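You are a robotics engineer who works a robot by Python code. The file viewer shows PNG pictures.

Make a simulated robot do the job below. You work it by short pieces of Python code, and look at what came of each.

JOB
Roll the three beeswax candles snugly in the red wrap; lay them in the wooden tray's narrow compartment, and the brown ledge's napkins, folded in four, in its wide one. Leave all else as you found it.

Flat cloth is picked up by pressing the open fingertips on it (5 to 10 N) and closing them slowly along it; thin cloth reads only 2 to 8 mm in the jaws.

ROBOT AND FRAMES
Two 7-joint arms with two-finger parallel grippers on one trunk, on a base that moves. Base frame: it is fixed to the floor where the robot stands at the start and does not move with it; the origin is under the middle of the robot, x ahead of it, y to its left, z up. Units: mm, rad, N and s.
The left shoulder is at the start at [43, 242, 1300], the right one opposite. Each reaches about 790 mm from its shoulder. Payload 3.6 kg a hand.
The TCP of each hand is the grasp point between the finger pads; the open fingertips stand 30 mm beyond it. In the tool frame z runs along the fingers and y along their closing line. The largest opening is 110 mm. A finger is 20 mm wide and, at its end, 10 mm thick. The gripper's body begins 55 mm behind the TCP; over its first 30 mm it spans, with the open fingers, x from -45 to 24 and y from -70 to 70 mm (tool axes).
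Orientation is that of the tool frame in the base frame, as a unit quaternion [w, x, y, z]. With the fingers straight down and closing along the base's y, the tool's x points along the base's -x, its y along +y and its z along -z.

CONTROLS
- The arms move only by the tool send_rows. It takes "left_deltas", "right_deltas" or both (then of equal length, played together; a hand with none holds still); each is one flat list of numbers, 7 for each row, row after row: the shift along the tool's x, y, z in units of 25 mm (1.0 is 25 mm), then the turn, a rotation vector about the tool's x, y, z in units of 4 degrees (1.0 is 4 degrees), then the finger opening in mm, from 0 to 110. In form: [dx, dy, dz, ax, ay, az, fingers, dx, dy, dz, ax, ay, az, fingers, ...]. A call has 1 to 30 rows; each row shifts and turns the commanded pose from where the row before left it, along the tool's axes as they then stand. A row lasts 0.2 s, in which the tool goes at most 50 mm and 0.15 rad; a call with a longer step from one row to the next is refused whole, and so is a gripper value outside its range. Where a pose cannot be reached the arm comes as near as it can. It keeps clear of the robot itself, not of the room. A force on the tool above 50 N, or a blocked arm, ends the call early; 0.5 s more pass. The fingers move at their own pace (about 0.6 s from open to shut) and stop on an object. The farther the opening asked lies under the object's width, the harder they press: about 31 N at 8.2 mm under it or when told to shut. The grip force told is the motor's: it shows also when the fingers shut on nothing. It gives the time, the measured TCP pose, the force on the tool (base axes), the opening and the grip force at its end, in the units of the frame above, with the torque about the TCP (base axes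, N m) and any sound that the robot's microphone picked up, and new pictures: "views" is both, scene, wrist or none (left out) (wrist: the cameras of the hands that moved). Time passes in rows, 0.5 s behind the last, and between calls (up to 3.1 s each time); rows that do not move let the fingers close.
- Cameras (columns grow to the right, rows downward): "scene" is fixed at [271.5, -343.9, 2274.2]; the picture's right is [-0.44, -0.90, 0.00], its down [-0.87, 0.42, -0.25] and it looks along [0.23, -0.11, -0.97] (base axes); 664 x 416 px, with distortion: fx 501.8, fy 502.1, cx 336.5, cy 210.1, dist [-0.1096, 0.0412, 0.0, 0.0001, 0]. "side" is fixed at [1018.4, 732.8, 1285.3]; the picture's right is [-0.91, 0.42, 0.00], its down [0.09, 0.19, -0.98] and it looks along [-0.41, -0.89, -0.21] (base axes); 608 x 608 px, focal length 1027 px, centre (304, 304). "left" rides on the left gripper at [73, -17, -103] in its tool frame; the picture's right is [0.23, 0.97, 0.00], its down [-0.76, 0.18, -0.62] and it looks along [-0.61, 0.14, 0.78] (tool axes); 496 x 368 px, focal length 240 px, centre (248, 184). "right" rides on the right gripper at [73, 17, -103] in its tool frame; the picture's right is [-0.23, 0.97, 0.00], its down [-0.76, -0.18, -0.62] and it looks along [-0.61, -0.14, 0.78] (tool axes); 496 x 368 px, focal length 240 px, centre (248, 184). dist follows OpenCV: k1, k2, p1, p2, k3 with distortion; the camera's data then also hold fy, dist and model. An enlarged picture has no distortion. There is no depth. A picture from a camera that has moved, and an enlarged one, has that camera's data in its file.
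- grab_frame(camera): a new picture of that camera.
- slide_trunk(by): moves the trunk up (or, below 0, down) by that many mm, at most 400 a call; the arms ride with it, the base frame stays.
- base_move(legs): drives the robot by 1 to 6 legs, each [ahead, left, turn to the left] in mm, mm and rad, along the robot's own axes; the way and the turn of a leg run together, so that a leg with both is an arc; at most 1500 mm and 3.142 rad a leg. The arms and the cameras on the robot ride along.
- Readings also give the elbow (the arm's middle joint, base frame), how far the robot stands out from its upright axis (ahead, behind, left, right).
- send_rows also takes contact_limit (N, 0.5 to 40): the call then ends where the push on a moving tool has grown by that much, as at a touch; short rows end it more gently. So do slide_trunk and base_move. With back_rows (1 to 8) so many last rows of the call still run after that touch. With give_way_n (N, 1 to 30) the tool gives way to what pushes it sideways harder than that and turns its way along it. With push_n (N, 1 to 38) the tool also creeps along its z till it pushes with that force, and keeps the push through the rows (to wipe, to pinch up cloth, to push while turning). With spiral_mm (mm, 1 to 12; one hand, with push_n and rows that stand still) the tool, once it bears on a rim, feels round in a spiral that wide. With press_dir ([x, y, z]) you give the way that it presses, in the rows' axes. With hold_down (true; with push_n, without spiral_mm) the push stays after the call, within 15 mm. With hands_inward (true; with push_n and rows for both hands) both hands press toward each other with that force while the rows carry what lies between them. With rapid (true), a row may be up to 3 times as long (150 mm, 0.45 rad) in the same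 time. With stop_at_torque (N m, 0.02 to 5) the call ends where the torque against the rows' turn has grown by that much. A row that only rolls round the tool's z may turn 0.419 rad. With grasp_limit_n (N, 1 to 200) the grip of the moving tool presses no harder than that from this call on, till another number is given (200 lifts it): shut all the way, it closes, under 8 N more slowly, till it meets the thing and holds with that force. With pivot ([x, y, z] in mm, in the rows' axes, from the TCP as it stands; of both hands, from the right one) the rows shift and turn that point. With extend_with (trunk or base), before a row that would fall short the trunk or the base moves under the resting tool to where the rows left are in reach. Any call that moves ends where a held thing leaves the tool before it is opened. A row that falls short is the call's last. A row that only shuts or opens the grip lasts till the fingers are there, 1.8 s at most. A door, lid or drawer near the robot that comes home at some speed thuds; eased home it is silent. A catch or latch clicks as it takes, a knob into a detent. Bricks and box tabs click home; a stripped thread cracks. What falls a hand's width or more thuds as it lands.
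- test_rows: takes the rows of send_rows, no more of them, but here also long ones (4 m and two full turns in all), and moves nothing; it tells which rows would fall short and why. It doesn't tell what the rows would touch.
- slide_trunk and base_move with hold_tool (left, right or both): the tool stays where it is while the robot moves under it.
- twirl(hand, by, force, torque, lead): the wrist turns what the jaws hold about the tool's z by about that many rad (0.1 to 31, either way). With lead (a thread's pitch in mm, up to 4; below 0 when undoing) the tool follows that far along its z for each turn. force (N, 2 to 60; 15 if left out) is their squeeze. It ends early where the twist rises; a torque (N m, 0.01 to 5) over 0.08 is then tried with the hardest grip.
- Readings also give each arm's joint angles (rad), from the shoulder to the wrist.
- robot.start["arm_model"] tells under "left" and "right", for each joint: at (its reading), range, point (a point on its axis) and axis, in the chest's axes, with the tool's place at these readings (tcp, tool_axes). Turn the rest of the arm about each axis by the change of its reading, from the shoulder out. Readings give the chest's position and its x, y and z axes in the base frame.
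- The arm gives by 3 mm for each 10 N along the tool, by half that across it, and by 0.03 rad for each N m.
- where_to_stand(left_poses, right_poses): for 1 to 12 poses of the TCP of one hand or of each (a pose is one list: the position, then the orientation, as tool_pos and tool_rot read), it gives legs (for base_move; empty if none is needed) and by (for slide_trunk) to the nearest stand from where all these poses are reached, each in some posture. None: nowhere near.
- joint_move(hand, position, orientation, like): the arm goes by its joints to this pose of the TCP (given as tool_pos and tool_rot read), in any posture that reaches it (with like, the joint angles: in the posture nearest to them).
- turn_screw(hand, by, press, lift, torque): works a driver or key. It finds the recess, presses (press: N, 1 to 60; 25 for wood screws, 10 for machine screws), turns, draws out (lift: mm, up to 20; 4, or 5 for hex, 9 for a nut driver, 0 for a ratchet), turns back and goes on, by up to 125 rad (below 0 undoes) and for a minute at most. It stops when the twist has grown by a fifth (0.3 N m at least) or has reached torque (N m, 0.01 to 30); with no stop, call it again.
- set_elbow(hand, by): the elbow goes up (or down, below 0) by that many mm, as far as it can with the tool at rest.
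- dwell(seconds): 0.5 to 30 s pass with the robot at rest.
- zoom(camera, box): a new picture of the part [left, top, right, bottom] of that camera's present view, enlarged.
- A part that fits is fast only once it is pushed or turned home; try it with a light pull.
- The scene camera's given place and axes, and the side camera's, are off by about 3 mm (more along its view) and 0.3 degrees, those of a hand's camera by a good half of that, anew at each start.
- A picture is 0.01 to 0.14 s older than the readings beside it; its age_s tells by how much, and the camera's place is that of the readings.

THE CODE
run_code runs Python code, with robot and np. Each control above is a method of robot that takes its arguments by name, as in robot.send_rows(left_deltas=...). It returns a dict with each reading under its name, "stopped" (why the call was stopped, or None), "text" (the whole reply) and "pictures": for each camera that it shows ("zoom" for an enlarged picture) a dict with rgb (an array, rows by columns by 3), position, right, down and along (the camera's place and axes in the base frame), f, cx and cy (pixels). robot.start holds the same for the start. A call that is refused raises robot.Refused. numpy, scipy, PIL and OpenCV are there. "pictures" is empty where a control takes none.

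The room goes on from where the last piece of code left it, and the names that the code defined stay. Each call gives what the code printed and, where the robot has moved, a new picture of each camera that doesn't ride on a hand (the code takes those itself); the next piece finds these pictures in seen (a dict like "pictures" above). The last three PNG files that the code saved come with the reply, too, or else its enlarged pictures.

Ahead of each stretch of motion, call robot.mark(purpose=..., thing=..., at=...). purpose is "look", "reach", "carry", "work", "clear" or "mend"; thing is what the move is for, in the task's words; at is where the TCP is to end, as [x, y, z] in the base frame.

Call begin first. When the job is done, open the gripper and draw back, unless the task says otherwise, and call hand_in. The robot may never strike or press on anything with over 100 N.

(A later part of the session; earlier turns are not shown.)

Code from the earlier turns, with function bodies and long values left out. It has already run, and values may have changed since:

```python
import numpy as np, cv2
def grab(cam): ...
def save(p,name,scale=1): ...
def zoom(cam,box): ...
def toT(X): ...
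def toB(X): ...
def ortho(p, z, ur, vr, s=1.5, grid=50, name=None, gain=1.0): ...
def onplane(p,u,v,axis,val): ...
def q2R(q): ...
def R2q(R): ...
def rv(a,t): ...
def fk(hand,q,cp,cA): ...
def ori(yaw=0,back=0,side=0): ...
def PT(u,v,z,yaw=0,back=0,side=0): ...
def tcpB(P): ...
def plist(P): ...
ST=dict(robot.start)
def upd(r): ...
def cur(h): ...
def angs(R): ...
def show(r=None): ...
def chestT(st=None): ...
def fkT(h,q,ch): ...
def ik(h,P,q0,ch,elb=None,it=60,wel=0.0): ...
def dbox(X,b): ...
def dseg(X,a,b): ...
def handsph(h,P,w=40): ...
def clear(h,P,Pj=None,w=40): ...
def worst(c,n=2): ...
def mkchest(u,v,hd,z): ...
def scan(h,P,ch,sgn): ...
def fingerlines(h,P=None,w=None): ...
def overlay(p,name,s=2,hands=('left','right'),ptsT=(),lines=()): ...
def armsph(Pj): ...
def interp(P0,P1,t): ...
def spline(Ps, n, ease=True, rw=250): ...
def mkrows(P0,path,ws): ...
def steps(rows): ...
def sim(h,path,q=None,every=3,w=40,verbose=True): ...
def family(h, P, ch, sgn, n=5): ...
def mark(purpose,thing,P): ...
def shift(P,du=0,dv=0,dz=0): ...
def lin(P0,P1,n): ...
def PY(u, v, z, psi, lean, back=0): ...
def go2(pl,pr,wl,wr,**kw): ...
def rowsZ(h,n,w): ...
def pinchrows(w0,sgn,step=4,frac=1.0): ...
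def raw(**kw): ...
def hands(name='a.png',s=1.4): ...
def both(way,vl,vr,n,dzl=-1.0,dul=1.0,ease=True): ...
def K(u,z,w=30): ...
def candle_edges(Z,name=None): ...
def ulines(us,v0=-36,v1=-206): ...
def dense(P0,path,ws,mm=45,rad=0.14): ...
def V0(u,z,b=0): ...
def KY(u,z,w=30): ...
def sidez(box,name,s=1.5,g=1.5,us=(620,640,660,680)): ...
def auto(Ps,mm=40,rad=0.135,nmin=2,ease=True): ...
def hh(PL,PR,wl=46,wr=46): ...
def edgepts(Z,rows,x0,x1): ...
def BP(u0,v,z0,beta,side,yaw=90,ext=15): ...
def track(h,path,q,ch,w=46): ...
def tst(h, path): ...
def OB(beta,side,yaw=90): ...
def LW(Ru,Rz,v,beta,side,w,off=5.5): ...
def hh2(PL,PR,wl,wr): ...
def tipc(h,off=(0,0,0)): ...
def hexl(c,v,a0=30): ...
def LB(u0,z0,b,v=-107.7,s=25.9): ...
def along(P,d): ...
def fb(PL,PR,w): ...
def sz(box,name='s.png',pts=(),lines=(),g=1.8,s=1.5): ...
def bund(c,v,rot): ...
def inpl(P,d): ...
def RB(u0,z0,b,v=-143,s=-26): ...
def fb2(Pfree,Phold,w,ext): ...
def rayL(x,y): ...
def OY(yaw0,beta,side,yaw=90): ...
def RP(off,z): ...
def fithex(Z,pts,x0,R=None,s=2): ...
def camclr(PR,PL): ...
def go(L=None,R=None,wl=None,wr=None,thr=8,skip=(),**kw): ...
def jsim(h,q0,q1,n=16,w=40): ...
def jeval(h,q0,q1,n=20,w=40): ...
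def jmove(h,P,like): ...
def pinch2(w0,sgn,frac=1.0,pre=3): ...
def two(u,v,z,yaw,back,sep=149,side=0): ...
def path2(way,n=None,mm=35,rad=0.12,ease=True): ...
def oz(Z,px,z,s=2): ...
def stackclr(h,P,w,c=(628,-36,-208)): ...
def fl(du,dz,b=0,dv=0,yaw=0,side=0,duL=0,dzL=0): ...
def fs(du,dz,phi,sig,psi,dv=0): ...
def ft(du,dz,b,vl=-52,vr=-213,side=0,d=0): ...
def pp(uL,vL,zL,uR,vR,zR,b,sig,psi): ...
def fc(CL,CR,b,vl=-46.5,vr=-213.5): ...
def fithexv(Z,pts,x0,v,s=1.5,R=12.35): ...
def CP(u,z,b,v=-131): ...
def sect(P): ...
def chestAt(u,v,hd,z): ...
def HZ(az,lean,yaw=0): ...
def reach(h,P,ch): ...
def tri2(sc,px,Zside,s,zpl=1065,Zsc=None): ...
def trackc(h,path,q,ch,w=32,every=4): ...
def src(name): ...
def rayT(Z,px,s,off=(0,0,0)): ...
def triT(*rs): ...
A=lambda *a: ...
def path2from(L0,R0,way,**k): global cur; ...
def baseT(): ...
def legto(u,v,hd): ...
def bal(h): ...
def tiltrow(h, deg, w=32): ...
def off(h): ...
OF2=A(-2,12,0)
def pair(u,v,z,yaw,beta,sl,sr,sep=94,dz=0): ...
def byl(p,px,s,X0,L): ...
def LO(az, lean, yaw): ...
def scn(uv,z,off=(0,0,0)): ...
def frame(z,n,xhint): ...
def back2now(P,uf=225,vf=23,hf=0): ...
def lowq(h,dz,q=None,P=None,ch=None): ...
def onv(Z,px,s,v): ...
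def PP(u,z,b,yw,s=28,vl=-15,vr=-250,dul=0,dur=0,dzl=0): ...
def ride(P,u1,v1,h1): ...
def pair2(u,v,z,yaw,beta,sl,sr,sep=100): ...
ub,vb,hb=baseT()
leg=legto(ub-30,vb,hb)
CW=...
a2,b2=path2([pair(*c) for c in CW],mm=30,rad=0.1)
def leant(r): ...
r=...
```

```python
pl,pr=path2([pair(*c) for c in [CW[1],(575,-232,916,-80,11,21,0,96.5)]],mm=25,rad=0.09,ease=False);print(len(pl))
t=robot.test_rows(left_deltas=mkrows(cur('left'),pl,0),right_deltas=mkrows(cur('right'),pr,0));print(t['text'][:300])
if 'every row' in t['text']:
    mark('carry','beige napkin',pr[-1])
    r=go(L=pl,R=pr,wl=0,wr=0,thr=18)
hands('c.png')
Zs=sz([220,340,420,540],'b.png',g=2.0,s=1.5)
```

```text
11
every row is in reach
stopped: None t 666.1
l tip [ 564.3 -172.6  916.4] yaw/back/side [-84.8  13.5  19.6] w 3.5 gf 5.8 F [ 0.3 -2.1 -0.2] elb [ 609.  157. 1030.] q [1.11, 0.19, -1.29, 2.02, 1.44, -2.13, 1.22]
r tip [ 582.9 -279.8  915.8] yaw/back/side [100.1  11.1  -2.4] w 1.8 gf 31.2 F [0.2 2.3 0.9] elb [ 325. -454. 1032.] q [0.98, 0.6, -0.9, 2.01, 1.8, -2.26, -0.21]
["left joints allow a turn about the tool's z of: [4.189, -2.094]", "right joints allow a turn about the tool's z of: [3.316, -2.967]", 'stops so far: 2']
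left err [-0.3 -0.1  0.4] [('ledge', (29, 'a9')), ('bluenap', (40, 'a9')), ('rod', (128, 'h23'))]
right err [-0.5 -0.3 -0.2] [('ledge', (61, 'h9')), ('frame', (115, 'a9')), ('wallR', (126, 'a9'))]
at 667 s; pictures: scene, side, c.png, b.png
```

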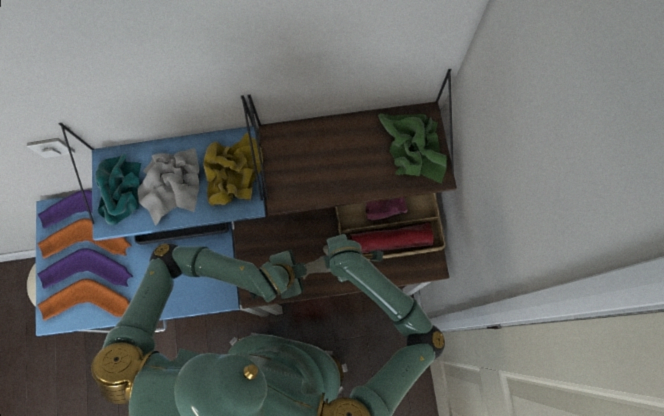

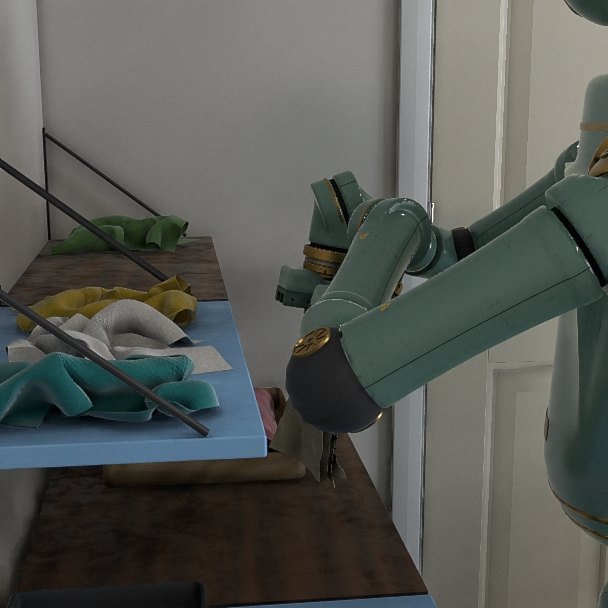

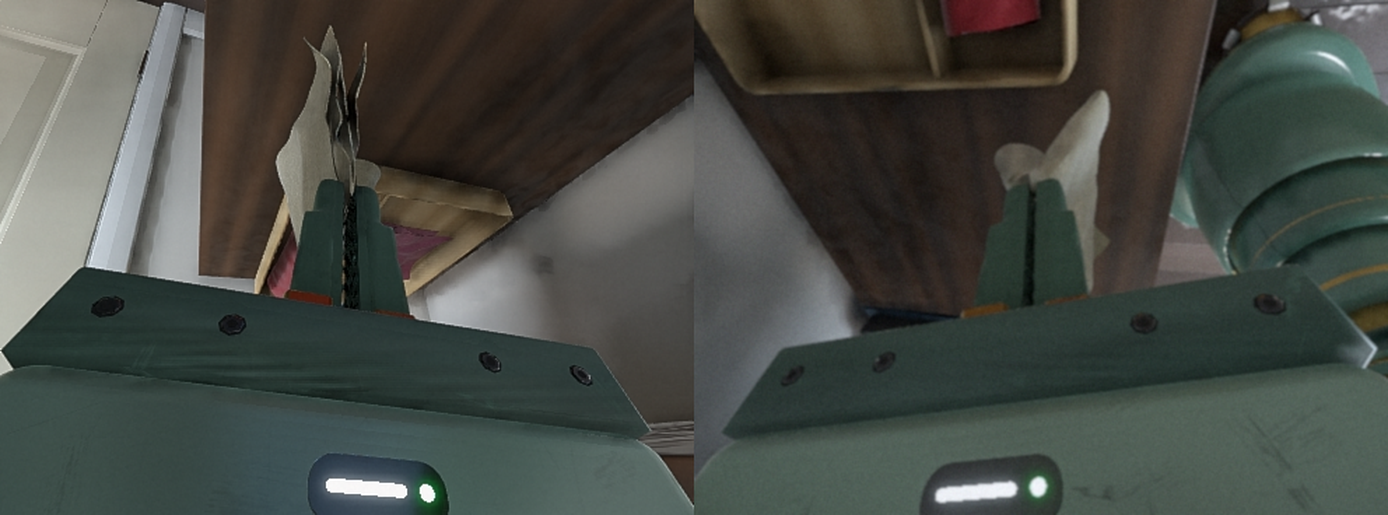

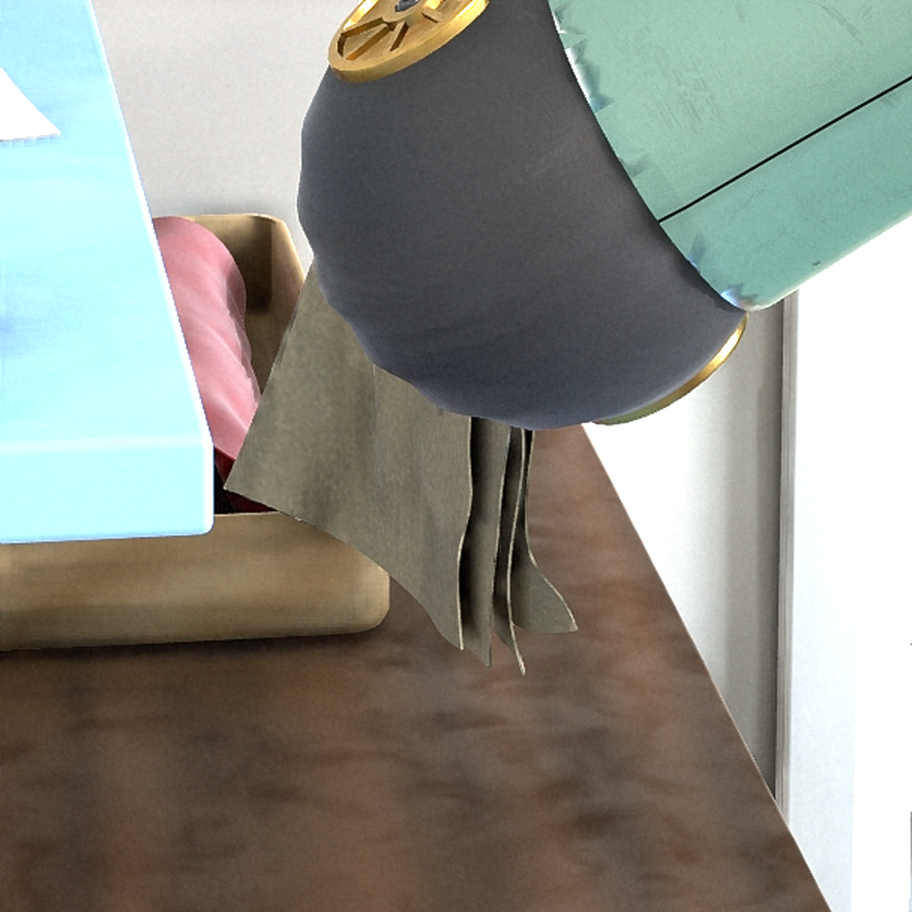

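```python
print(onv(Zs,(522,675),1.5,-168),onv(Zs,(461,648),1.5,-170),onv(Zs,(226,488),1.5,-270))
CW1=[(595,-268,932,-88,20,22,0,94),(625,-300,942,-90,33,24,1,93)]
a1,b1=path2([pair(*c) for c in CW1],mm=30,rad=0.1)
ql=trackc('left',a1,np.array(ST['left_joint angles']),chestT(),w=4,every=2);qr=trackc('right',b1,np.array(ST['right_joint angles']),chestT(),w=4,every=3)
for du,dv in((8,-68),):
    c,Ax=chestT();ch3=(c+A(du,dv,0),Ax)
    CW2=[(685,-425,936,-90,56,27,2,93),(740,-452,922,-90,67,28,3,93),(790,-460,912,-90,72,28,3,93),(843,-463,897,-90,72,28,3,93),(812,-463,878,-90,62,28,3,93),(783,-463,860,-90,52,28,3,93),(750,-463,832,-90,38,28,3,93),(726,-463,808,-90,27,28,3,93)]
    a2,b2=path2from(shift(a1[-1],du,dv),shift(b1[-1],du,dv),[pair(*c) for c in CW2],mm=30,rad=0.1)
    trackc('left',a2,ql,ch3,w=4,every=3);trackc('right',b2,qr,ch3,w=4,every=3)
```

```text
[ 564.7 -168.   797.4] [ 581.  -170.   805.2] [ 635.4 -270.   816.8]
0 [ 571. -182.  921.] e0 elb [ 609.  150. 1032.] [1.12, 0.17, -1.29, 2.0, 1.42, -2.12, 1.16]
2 [ 593. -211.  933.] e0 elb [ 608.  132. 1040.] [1.15, 0.12, -1.3, 1.91, 1.3, -2.07, 0.97]
4 [ 616. -235.  940.] e0 elb [ 605.  118. 1044.] [1.17, 0.07, -1.34, 1.84, 1.12, -2.01, 0.87]
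5 [ 623. -242.  942.] e0 elb [ 605.  115. 1046.] [1.18, 0.06, -1.36, 1.82, 1.06, -1.98, 0.84]
left min [('ledge', (29, 'a9', 0)), ('bluenap', (39, 'a9', 1)), ('rod', (113, 'h25', 3))]
0 [ 585. -289.  920.] e0 elb [ 317. -457. 1031.] [0.96, 0.62, -0.87, 2.03, 1.76, -2.24, -0.22]
3 [ 607. -330.  937.] e0 elb [ 284. -463. 1016.] [0.83, 0.67, -0.69, 2.09, 1.5, -2.06, -0.34]
5 [ 625. -346.  942.] e0 elb [ 270. -460. 1005.] [0.75, 0.67, -0.62, 2.09, 1.32, -1.9, -0.47]
right min [('ledge', (61, 'h7', 5)), ('frame', (110, 'a9', 1)), ('wallR', (116, 'a9', 2))]
0 [ 634. -316.  942.] e0 elb [ 612.   42. 1047.] [1.18, 0.05, -1.38, 1.79, 1.01, -1.96, 0.82]
3 [ 654. -342.  940.] e0 elb [ 607.   25. 1053.] [1.21, -0.01, -1.48, 1.68, 0.8, -1.85, 0.77]
6 [ 692. -373.  934.] e0 elb [ 603.    6. 1064.] [1.26, -0.07, -1.62, 1.48, 0.55, -1.66, 0.73]
9 [ 757. -397.  918.] e0 elb [ 592.  -18. 1075.] [1.31, -0.16, -1.76, 1.13, 0.31, -1.36, 0.73]
12 [ 836. -404.  901.] e0 elb [ 567.  -50. 1079.] [1.31, -0.29, -1.89, 0.63, 0.17, -0.94, 0.71]
15 [ 799. -404.  871.] e0 elb [ 579.  -37. 1078.] [1.31, -0.23, -1.79, 0.8, 0.4, -0.98, 0.6]
18 [ 761. -404.  844.] e0 elb [ 584.  -30. 1075.] [1.3, -0.2, -1.72, 0.88, 0.65, -0.98, 0.48]
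21 [ 736. -404.  820.] e0 elb [ 581.  -30. 1071.] [1.28, -0.2, -1.67, 0.85, 0.86, -0.94, 0.36]
23 [ 724. -404.  808.] e0 elb [ 578.  -31. 1068.] [1.26, -0.21, -1.64, 0.82, 0.96, -0.92, 0.28]
left min [('ledge', (16, 'h25', 8)), ('roll', (29, 'h9', 23)), ('bluenap', (35, 'a9', 0))]
0 [ 636. -421.  942.] e0 elb [ 270. -528. 1001.] [0.72, 0.68, -0.59, 2.1, 1.26, -1.83, -0.53]
3 [ 656. -447.  940.] e0 elb [ 244. -525.  988.] [0.59, 0.7, -0.5, 2.06, 1.04, -1.52, -0.74]
6 [ 694. -478.  934.] e0 elb [ 232. -512.  973.] [0.51, 0.67, -0.44, 1.93, 0.81, -1.09, -0.98]
9 [ 759. -502.  918.] e0 elb [ 266. -490.  963.] [0.58, 0.54, -0.47, 1.6, 0.65, -0.67, -1.21]
12 [ 838. -509.  901.] e0 elb [ 342. -472.  987.] [0.82, 0.4, -0.63, 1.15, 0.68, -0.38, -1.41]
15 [ 801. -510.  871.] e0 elb [ 325. -485.  987.] [0.79, 0.47, -0.62, 1.29, 0.78, -0.74, -1.27]
18 [ 763. -510.  844.] e0 elb [ 322. -495.  994.] [0.81, 0.51, -0.66, 1.34, 0.93, -1.07, -1.17]
21 [ 738. -510.  820.] e0 elb [ 331. -496. 1000.] [0.85, 0.5, -0.69, 1.3, 1.04, -1.3, -1.11]
23 [ 726. -510.  808.] e0 elb [ 337. -494. 1003.] [0.88, 0.49, -0.71, 1.26, 1.09, -1.39, -1.09]
right min [('ledge', (16, 'h7', 8)), ('wallR', (30, 'h3', 12)), ('roll', (44, 'h23', 23))]
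at 667 s; pictures: none, as the robot has not moved
```

```python
t=robot.test_rows(left_deltas=mkrows(cur('left'),a1,0),right_deltas=mkrows(cur('right'),b1,0));print(t['text'][:300])
if 'every row' in t['text']:
    mark('carry','beige napkin',shift(b1[-1],4,-68))
    r=go(L=a1,R=b1,wl=0,wr=0,thr=18)
    if r is not None and r['stopped'] is None and not leant(r) and toT(ST['left_elbow'])[0]<615 and toT(ST['right_elbow'])[1]>-480:
        ub,vb,hb=baseT()
        r=robot.base_move(legs=[legto(ub+2,vb-68,hb)]);show(r);print(leant(r),chestT()[0])
hands('c.png')
```

```text
every row is in reach
stopped: None t 669.1
l tip [ 624.  -241.7  941.6] yaw/back/side [-104.6   29.8   27.5] w 3.5 gf 5.6 F [ 0.  -1.  -0.2] elb [ 607.  114. 1049.] q [1.19, 0.06, -1.36, 1.81, 1.08, -1.98, 0.84]
r tip [ 625.5 -346.6  941.8] yaw/back/side [89.5 32.8  1.4] w 1.8 gf 30.9 F [0.  0.9 0.3] elb [ 271. -464. 1009.] q [0.77, 0.69, -0.64, 2.09, 1.32, -1.9, -0.46]
["left joints allow a turn about the tool's z of: [4.189, -2.269]", "right joints allow a turn about the tool's z of: [4.014, -2.618]", 'stops so far: 2']
left err [ 1.  -0.2 -0.4] [('ledge', (31, 'a9')), ('bluenap', (40, 'a9')), ('rod', (114, 'h25'))]
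right err [ 0.5 -0.1 -0.2] [('ledge', (60, 'h7')), ('wallR', (117, 'a9')), ('frame', (119, 'a9'))]
stopped: None t 670.7
l tip [ 624.9 -310.2  941.4] yaw/back/side [-104.6   29.6   27.5] w 3.5 gf 5.2 F [-0.2 -1.1 -0.1] elb [ 608.   45. 1049.] q [1.19, 0.06, -1.36, 1.81, 1.08, -1.98, 0.84]
r tip [ 626.4 -415.   941.6] yaw/back/side [89.4 32.7  1.5] w 1.8 gf 30.9 F [-0.1  0.8  0.2] elb [ 273. -533. 1009.] q [0.77, 0.69, -0.64, 2.09, 1.32, -1.9, -0.46]
[] [ 249.9  -67.1 1201.2]
at 671 s; pictures: scene, side, c.png
```

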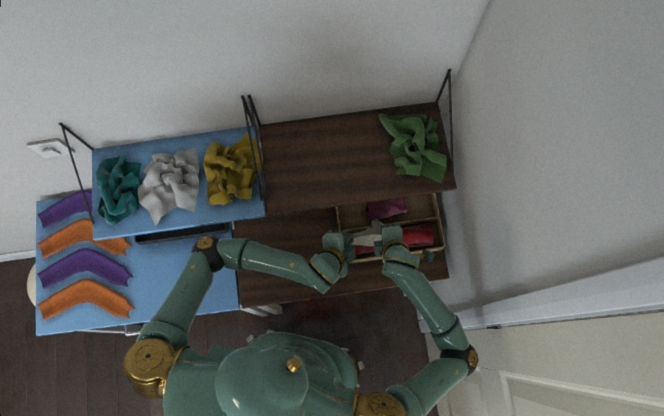

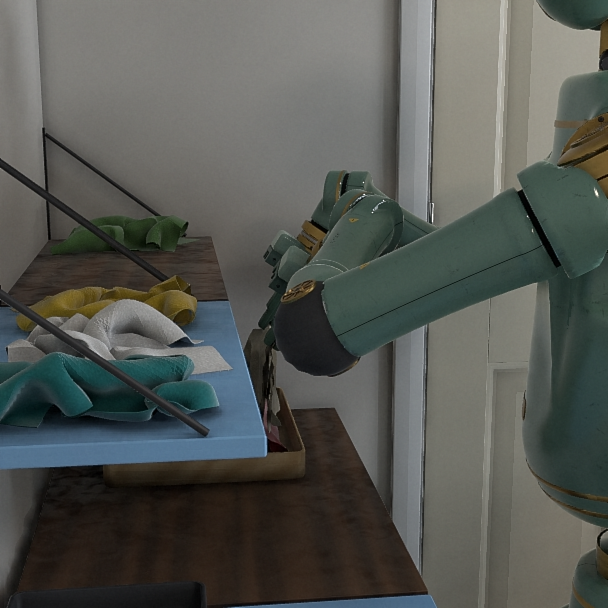

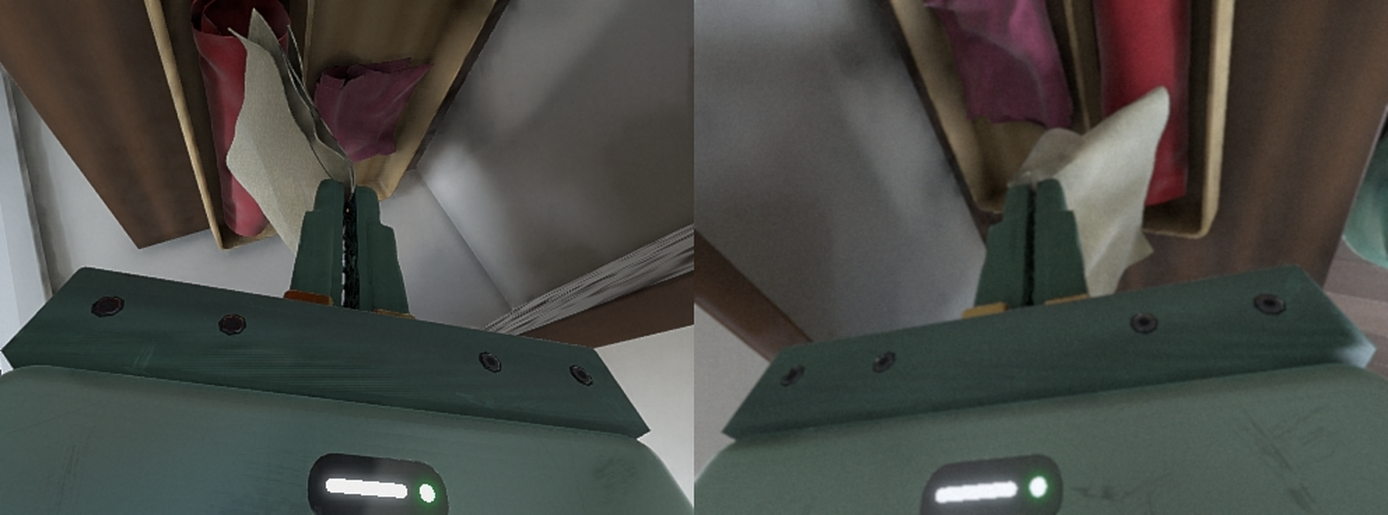

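```python
CW2=[(685,-420,934,-90,56,27,2,93),(740,-450,915,-90,67,28,3,93),(790,-459,907,-90,72,28,3,93),(836,-461,902,-90,72,28,3,93)]
pl,pr=path2([pair(*c) for c in CW2],mm=24,rad=0.09);print(len(pl))
ql=sim('left',pl,w=4,every=5);qr=sim('right',pr,w=4,every=5)
t=robot.test_rows(left_deltas=mkrows(cur('left'),pl,0),right_deltas=mkrows(cur('right'),pr,0));print(t['text'][:300])
if 'every row' in t['text']:
    mark('carry','beige napkin',pr[-1])
    r=go(L=pl,R=pr,wl=0,wr=0,thr=16)
hands('c.png')
Zs=sz([60,330,340,520],'b.png',g=2.4,s=1.5)
```

```text
15
0 [ 629. -316.  941.] e0 elb [ 607.   42. 1050.] [1.19, 0.05, -1.39, 1.79, 1.03, -1.95, 0.83] [('ledge', (31, 'a9')), ('bluenap', (40, 'a9'))]
5 [ 681. -360.  934.] e0 elb [ 602.   17. 1062.] [1.25, -0.03, -1.58, 1.55, 0.6, -1.7, 0.74] [('ledge', (33, 'h25')), ('bluenap', (45, 'a9'))]
10 [ 777. -399.  908.] e0 elb [ 581.  -26. 1075.] [1.31, -0.19, -1.81, 0.99, 0.24, -1.24, 0.74] [('ledge', (22, 'h24')), ('roll', (62, 'h9'))]
14 [ 834. -402.  902.] e0 elb [ 563.  -49. 1080.] [1.32, -0.28, -1.88, 0.63, 0.16, -0.93, 0.71] [('ledge', (28, 'h0')), ('bluenap', (62, 'a12'))]
left min [('ledge', (20, 'h25', 7)), ('bluenap', (40, 'a9', 0)), ('roll', (62, 'h9', 10)), ('tray', (63, 'h9', 14))]
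0 [ 631. -420.  941.] e0 elb [ 266. -531. 1005.] [0.74, 0.69, -0.62, 2.09, 1.27, -1.83, -0.51] [('wallR', (49, 'a9')), ('ledge', (59, 'h7'))]
5 [ 683. -465.  934.] e0 elb [ 231. -517.  979.] [0.54, 0.68, -0.49, 1.96, 0.84, -1.19, -0.89] [('ledge', (44, 'h7')), ('wallR', (63, 'a9'))]
10 [ 779. -504.  908.] e0 elb [ 282. -486.  968.] [0.65, 0.51, -0.54, 1.46, 0.61, -0.54, -1.24] [('ledge', (21, 'h8')), ('wallR', (35, 'h3'))]
14 [ 836. -508.  902.] e0 elb [ 339. -474.  991.] [0.85, 0.4, -0.66, 1.13, 0.66, -0.37, -1.36] [('ledge', (27, 'h10')), ('wallR', (32, 'h3'))]
right min [('ledge', (21, 'h8', 10)), ('wallR', (32, 'h3', 13)), ('frame', (62, 'a10', 0)), ('roll', (64, 'h25', 11))]
every row is in reach
stopped: None t 675.0
l tip [ 834.6 -402.7  902.3] yaw/back/side [-145.4   57.2   59.9] w 3.2 gf 4.8 F [-0.  -1.3  0. ] elb [ 564.  -48. 1078.] q [1.31, -0.28, -1.85, 0.64, 0.14, -0.94, 0.69]
r tip [ 836.6 -507.7  902.1] yaw/back/side [81.1 71.6  9.7] w 1.8 gf 31.1 F [-0.1  0.8  0.4] elb [ 339. -477.  993.] q [0.86, 0.42, -0.69, 1.14, 0.63, -0.37, -1.32]
["left joints allow a turn about the tool's z of: [4.014, -2.967]", "right joints allow a turn about the tool's z of: [5.585, -4.363]", 'stops so far: 2']
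left err [ 0.6 -0.2  0.3] [('ledge', (27, 'h0')), ('bluenap', (61, 'a12')), ('tray', (63, 'h9'))]
right err [ 0.6 -0.2  0.1] [('ledge', (27, 'h10')), ('wallR', (32, 'h3')), ('tray', (68, 'h23'))]
at 676 s; pictures: scene, side, c.png, b.png
```

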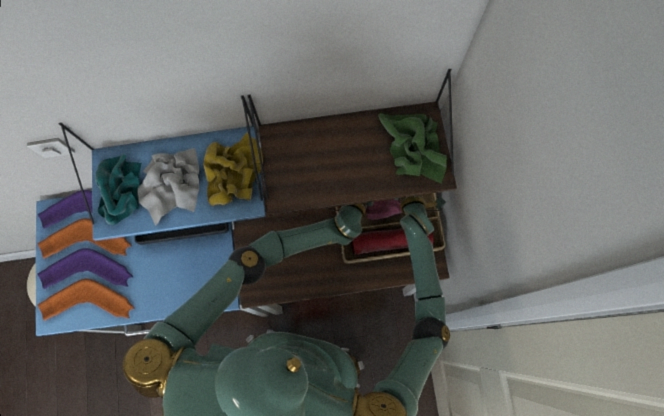

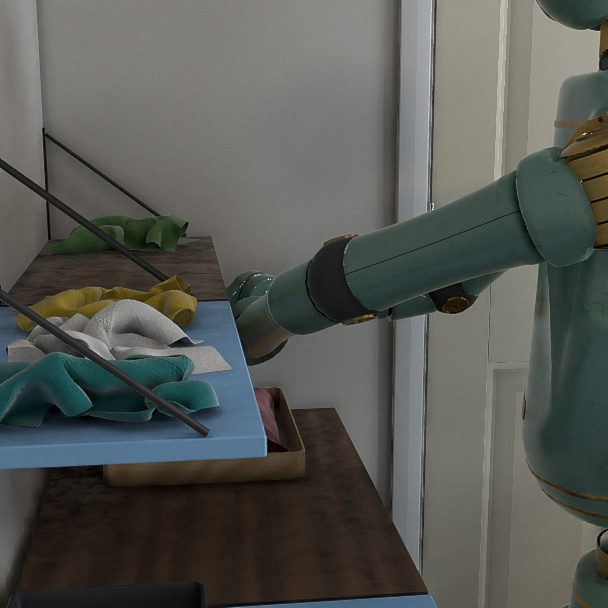

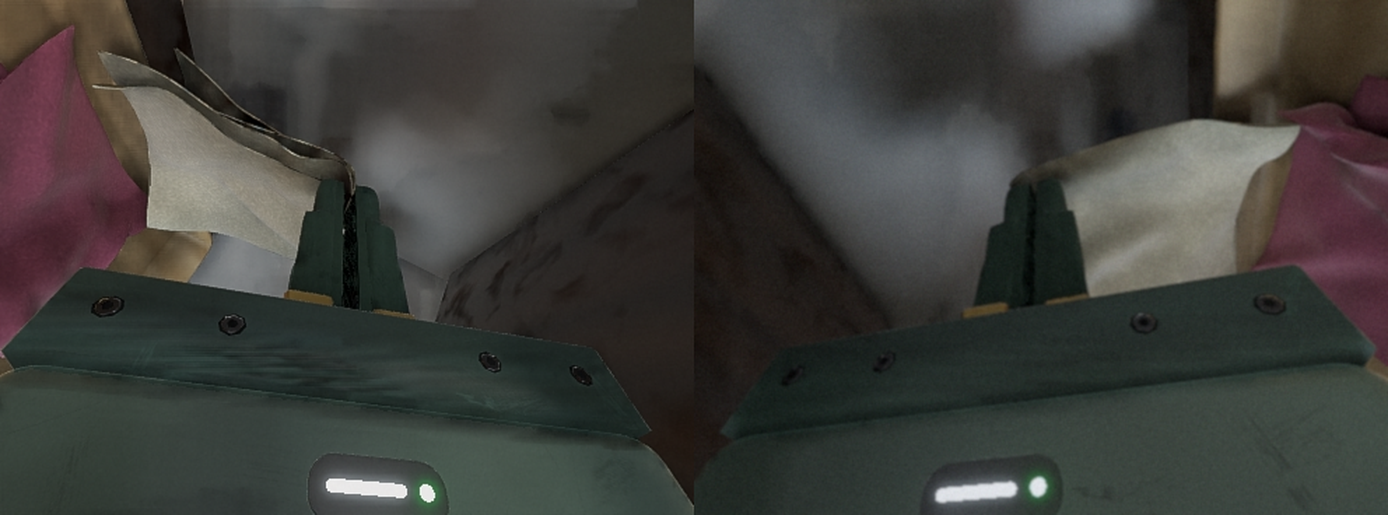

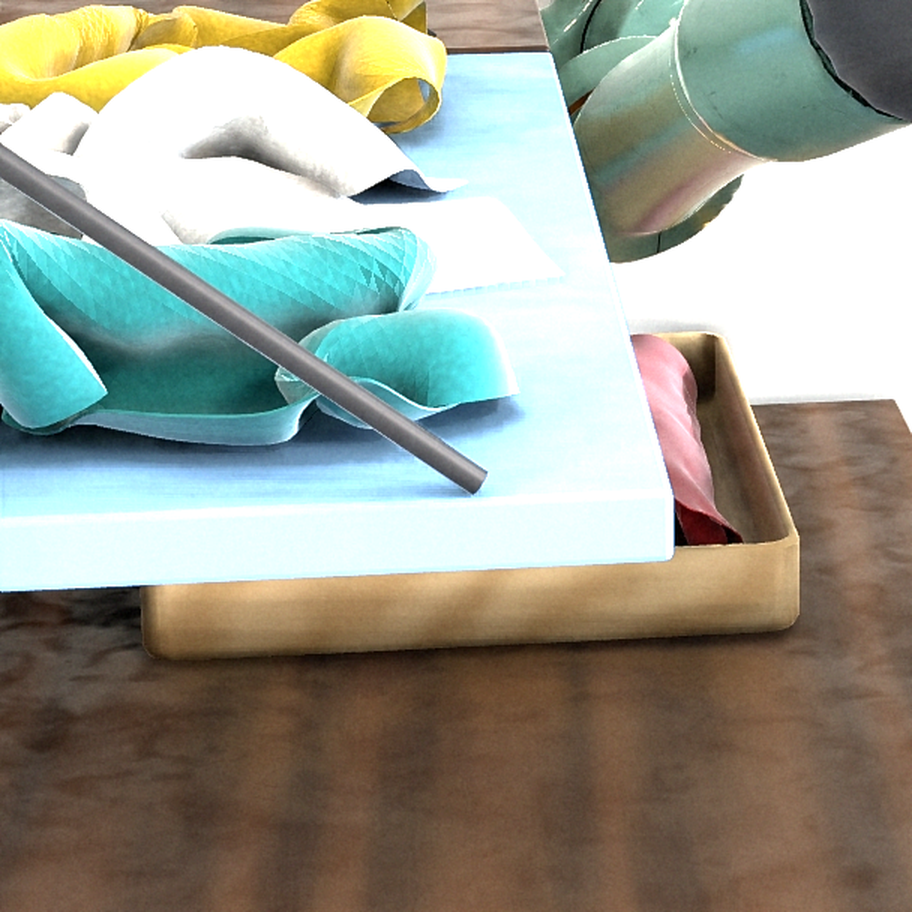

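```python
pL=grab('left');pR=grab('right')
print(triT(rayT(pL,(147,229),1.4,-OF2),rayT(pR,(606,127),1.4)))
for px in((93,86),(99,52),(176,49)): print(onv(pL,px,1.4,-388)-OF2)
print('pink far-left',oz(pL,(72,27),776,1.4)-OF2,'far-right',oz(pL,(147,195),776,1.4)-OF2)
save(np.clip(np.hstack([zoom('left',[0,0,250,200])['rgb'],zoom('right',[246,0,496,200])['rgb']])*1.7,0,255).astype(np.uint8),'c.png',1.4)
```

```text
(array([ 812. , -511.4,  786.3]), [2.0, 2.0])
[ 821.8 -400.   794.7]
[ 837.7 -400.   784.5]
[ 858.  -400.   805.6]
pink far-left [ 837.7 -393.6  776. ] far-right [ 828.2 -500.6  776. ]
at 676 s; pictures: c.png
```

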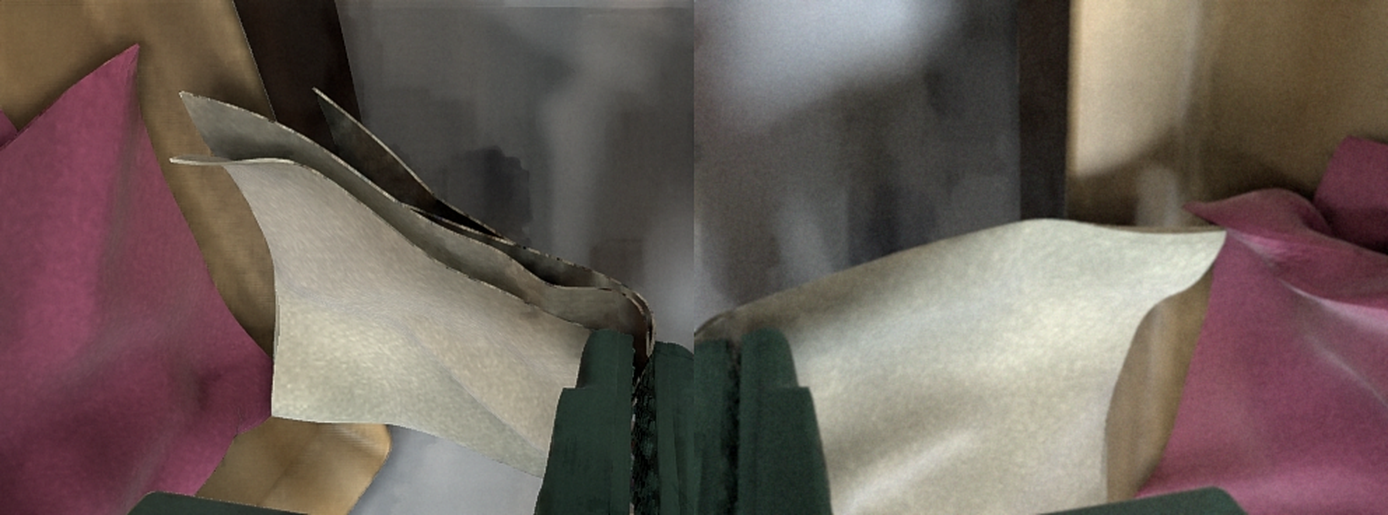

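```python
w1=[pair(855,-462,901,-90,73,28,3,93)]
p1l,p1r=path2(w1,mm=12,rad=0.09)
w2=[pair(*c) for c in[(846,-463,894,-90,72,28,3,93),(825,-463,889,-90,69,28,3,93),(802,-463,884,-90,64,28,3,93)]]
p2l,p2r=path2from(p1l[-1],p1r[-1],w2,mm=16,rad=0.07,ease=False)
pl=p1l+p2l;pr=p1r+p2r;print(len(pl))
ql=sim('left',pl,w=4,every=5);qr=sim('right',pr,w=4,every=5)
t=robot.test_rows(left_deltas=mkrows(cur('left'),pl,0),right_deltas=mkrows(cur('right'),pr,0));print(t['text'][:300])
if 'every row' in t['text']:
    mark('carry','beige napkin',pair(724,-463,808,-90,28,28,3,93)[1])
    r=go(L=pl,R=pr,wl=0,wr=0,thr=16)
def look2(name='c.png',g=1.7,s=1.4,bl=(0,0,496,368),br=(0,0,496,368)):
    save(np.clip(np.hstack([zoom('left',list(bl))['rgb'],zoom('right',list(br))['rgb']])*g,0,255).astype(np.uint8),name,s)
look2(bl=(0,0,300,240),br=(196,0,496,240))
```

```text
6
0 [ 844. -403.  902.] e0 elb [ 555.  -56. 1077.] [1.3, -0.31, -1.87, 0.53, 0.12, -0.86, 0.7] [('ledge', (25, 'h0')), ('tray', (61, 'h9'))]
5 [ 800. -404.  884.] e0 elb [ 572.  -37. 1074.] [1.3, -0.23, -1.78, 0.8, 0.28, -1.02, 0.64] [('ledge', (35, 'h24')), ('tray', (57, 'h9'))]
left min [('ledge', (24, 'h0', 1)), ('tray', (54, 'h9', 2)), ('roll', (58, 'h7', 5)), ('bluenap', (63, 'a12', 5))]
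0 [ 846. -508.  902.] e0 elb [ 349. -474.  999.] [0.89, 0.4, -0.72, 1.07, 0.65, -0.32, -1.35] [('ledge', (28, 'h10')), ('wallR', (31, 'h3'))]
5 [ 802. -510.  884.] e0 elb [ 315. -491.  989.] [0.8, 0.49, -0.68, 1.29, 0.7, -0.59, -1.23] [('wallR', (30, 'h3')), ('ledge', (32, 'h10'))]
right min [('ledge', (27, 'h0', 1)), ('wallR', (30, 'h3', 2)), ('roll', (59, 'h23', 5)), ('tray', (60, 'h23', 2))]
every row is in reach
stopped: None t 678.0
l tip [ 799.6 -404.3  883.6] yaw/back/side [-133.7   52.6   50.2] w 3.2 gf 5.3 F [ 0.1 -1.1  0. ] elb [ 573.  -37. 1078.] q [1.31, -0.23, -1.81, 0.81, 0.31, -1.03, 0.65]
r tip [ 802.  -508.9  883.5] yaw/back/side [83.6 63.8  6.7] w 1.8 gf 30.8 F [-0.2  0.9  0.3] elb [ 314. -488.  986.] q [0.79, 0.48, -0.65, 1.29, 0.7, -0.6, -1.25]
["left joints allow a turn about the tool's z of: [2.443, -2.967]", "right joints allow a turn about the tool's z of: [4.014, -4.189]", 'stops so far: 2']
left err [-0.4  0.2 -0.4] [('ledge', (35, 'h24')), ('tray', (57, 'h9')), ('roll', (57, 'h7'))]
right err [ 0.   0.6 -0.5] [('wallR', (31, 'h3')), ('ledge', (32, 'h10')), ('roll', (58, 'h25'))]
at 678 s; pictures: scene, side, c.png
```

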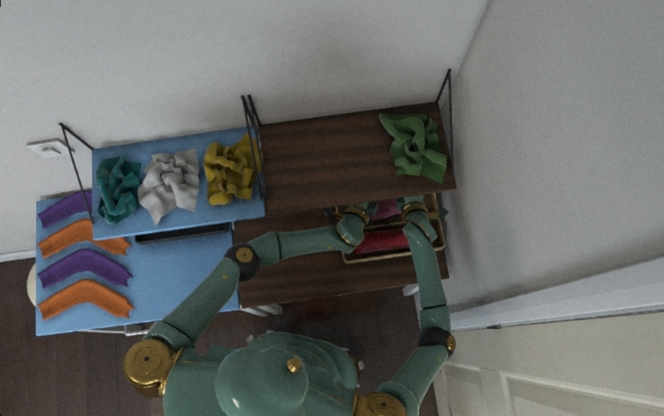

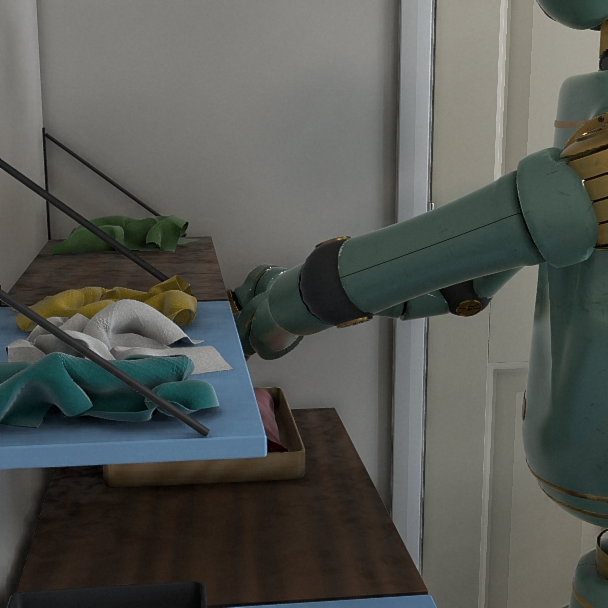

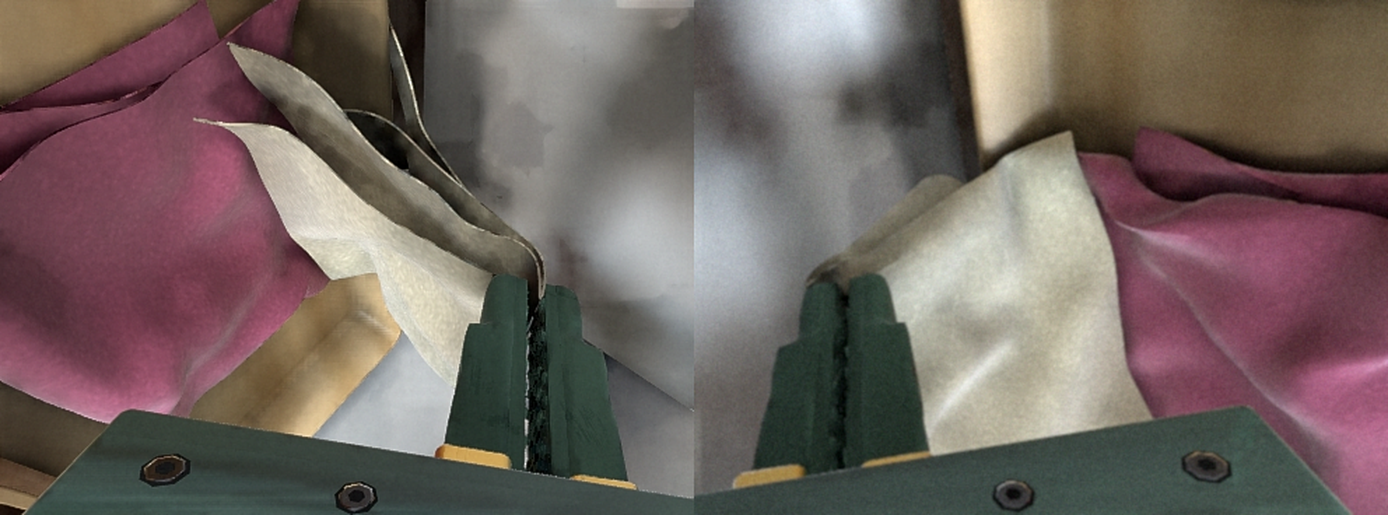

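```python
ZL=zoom('left',[0,0,300,240]);print(ZL['rgb'].shape)
for px in((193,120),(229,43),(391,22)): print([onv(ZL,px,1.4,v)-OF2 for v in(-385,-395)])
w2=[pair(*c) for c in[(790,-463,877,-90,60,28,3,93),(775,-463,866,-90,54,28,3,93)]]
pl,pr=path2(w2,mm=12,rad=0.07,ease=False)
r=go(L=pl,R=pr,wl=0,wr=0,thr=16)
look2(bl=(0,0,300,240),br=(196,0,496,240))
```

```text
(368, 496, 3)
[array([ 780.7, -397. ,  789.7]), array([ 786.5, -407. ,  779. ])]
[array([ 807.3, -397. ,  775.2]), array([ 815.5, -407. ,  763. ])]
[array([ 848.4, -397. ,  797.6]), array([ 860.5, -407. ,  787.5])]
stopped: None t 680.1
l tip [ 772.9 -404.9  866.1] yaw/back/side [-123.2   45.7   42.5] w 3.2 gf 4.4 F [ 0.1 -1.1 -0.3] elb [ 578.  -30. 1076.] q [1.3, -0.2, -1.74, 0.9, 0.46, -1.04, 0.58]
r tip [ 774.5 -510.2  866.7] yaw/back/side [85.7 54.   5.3] w 1.8 gf 30.8 F [0.1 0.9 0.3] elb [ 307. -501.  993.] q [0.8, 0.53, -0.68, 1.37, 0.82, -0.84, -1.17]
["left joints allow a turn about the tool's z of: [2.618, -3.142]", "right joints allow a turn about the tool's z of: [4.014, -3.84]", 'stops so far: 2']
left err [-0.1 -0.4  0.1] [('ledge', (38, 'h0')), ('roll', (45, 'h9')), ('tray', (56, 'h9'))]
right err [-0.5 -0.7  0.7] [('wallR', (30, 'h3')), ('ledge', (35, 'h10')), ('roll', (54, 'h23'))]
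at 680 s; pictures: scene, side, c.png
```

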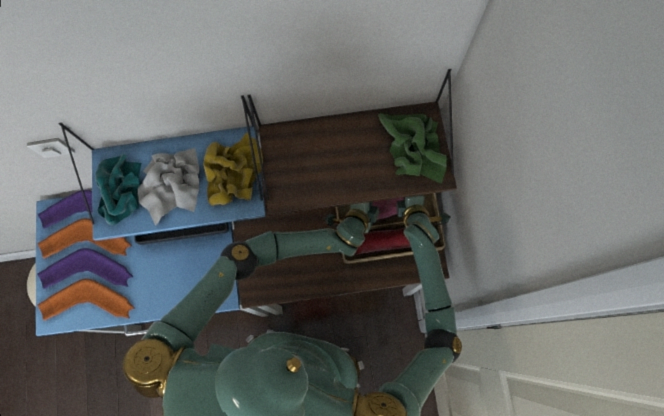

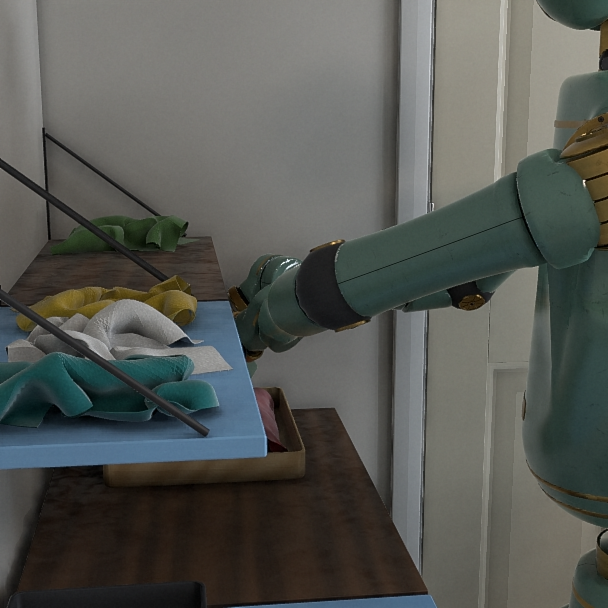

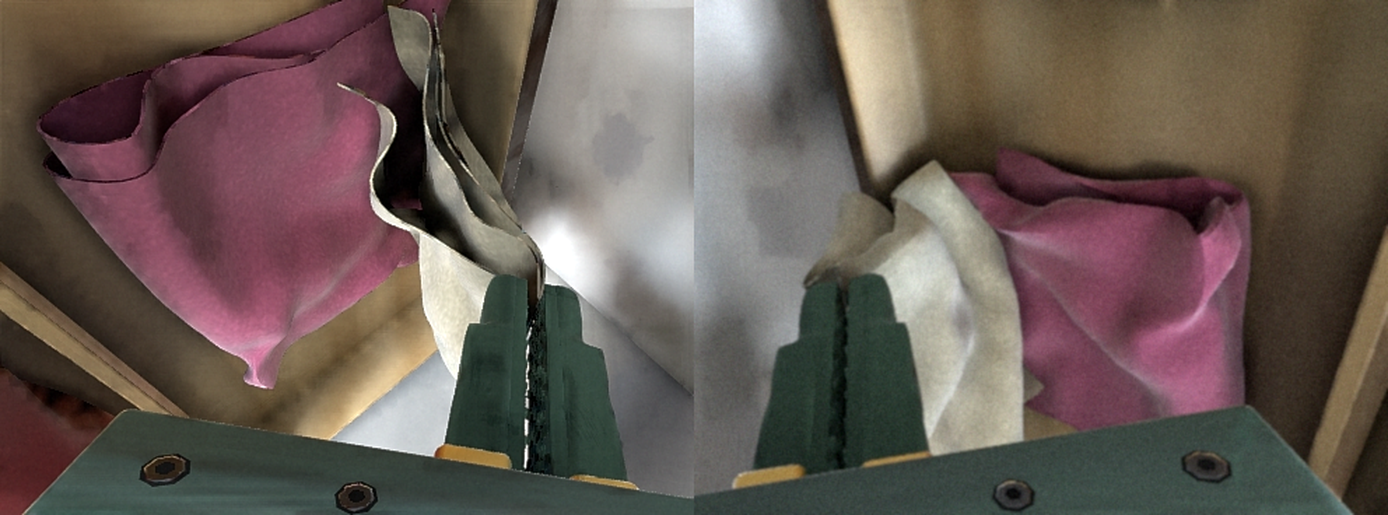

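```python
ZL=zoom('left',[0,0,300,240]);ZR=zoom('right',[196,0,496,240])
print(triT(rayT(ZL,(338,85),1.4,-OF2),rayT(ZR,(351,388),1.4)))
for px in((338,85),(392,125),(376,195),(389,8),(435,18)): print([onv(ZL,px,1.4,v)-OF2 for v in(-385,-395)])
print(onv(ZR,(240,160),1.4,-530),oz(ZR,(240,160),775,1.4))
save(np.clip(zoom('left',[110,0,290,160])['rgb']*1.8,0,255).astype(np.uint8),'a.png',2)
save(np.clip(zoom('right',[220,40,420,240])['rgb']*1.8,0,255).astype(np.uint8),'b.png',2)
```

```text
(array([ 788.3, -415.8,  766.8]), [0.2, 0.2])
[array([ 774.8, -397. ,  787. ]), array([ 782. , -407. ,  776.3])]
[array([ 776.8, -397. ,  806.3]), array([ 784.2, -407. ,  797.5])]
[array([ 757.2, -397. ,  822.1]), array([ 762.8, -407. ,  814.7])]
[array([ 808.9, -397. ,  769.4]), array([ 819.3, -407. ,  757.1])]
[array([ 818.2, -397. ,  779.8]), array([ 829.4, -407. ,  768.5])]
[ 813.4 -530.   795.7] [ 837.5 -523.   775. ]
at 680 s; pictures: a.png, b.png
```

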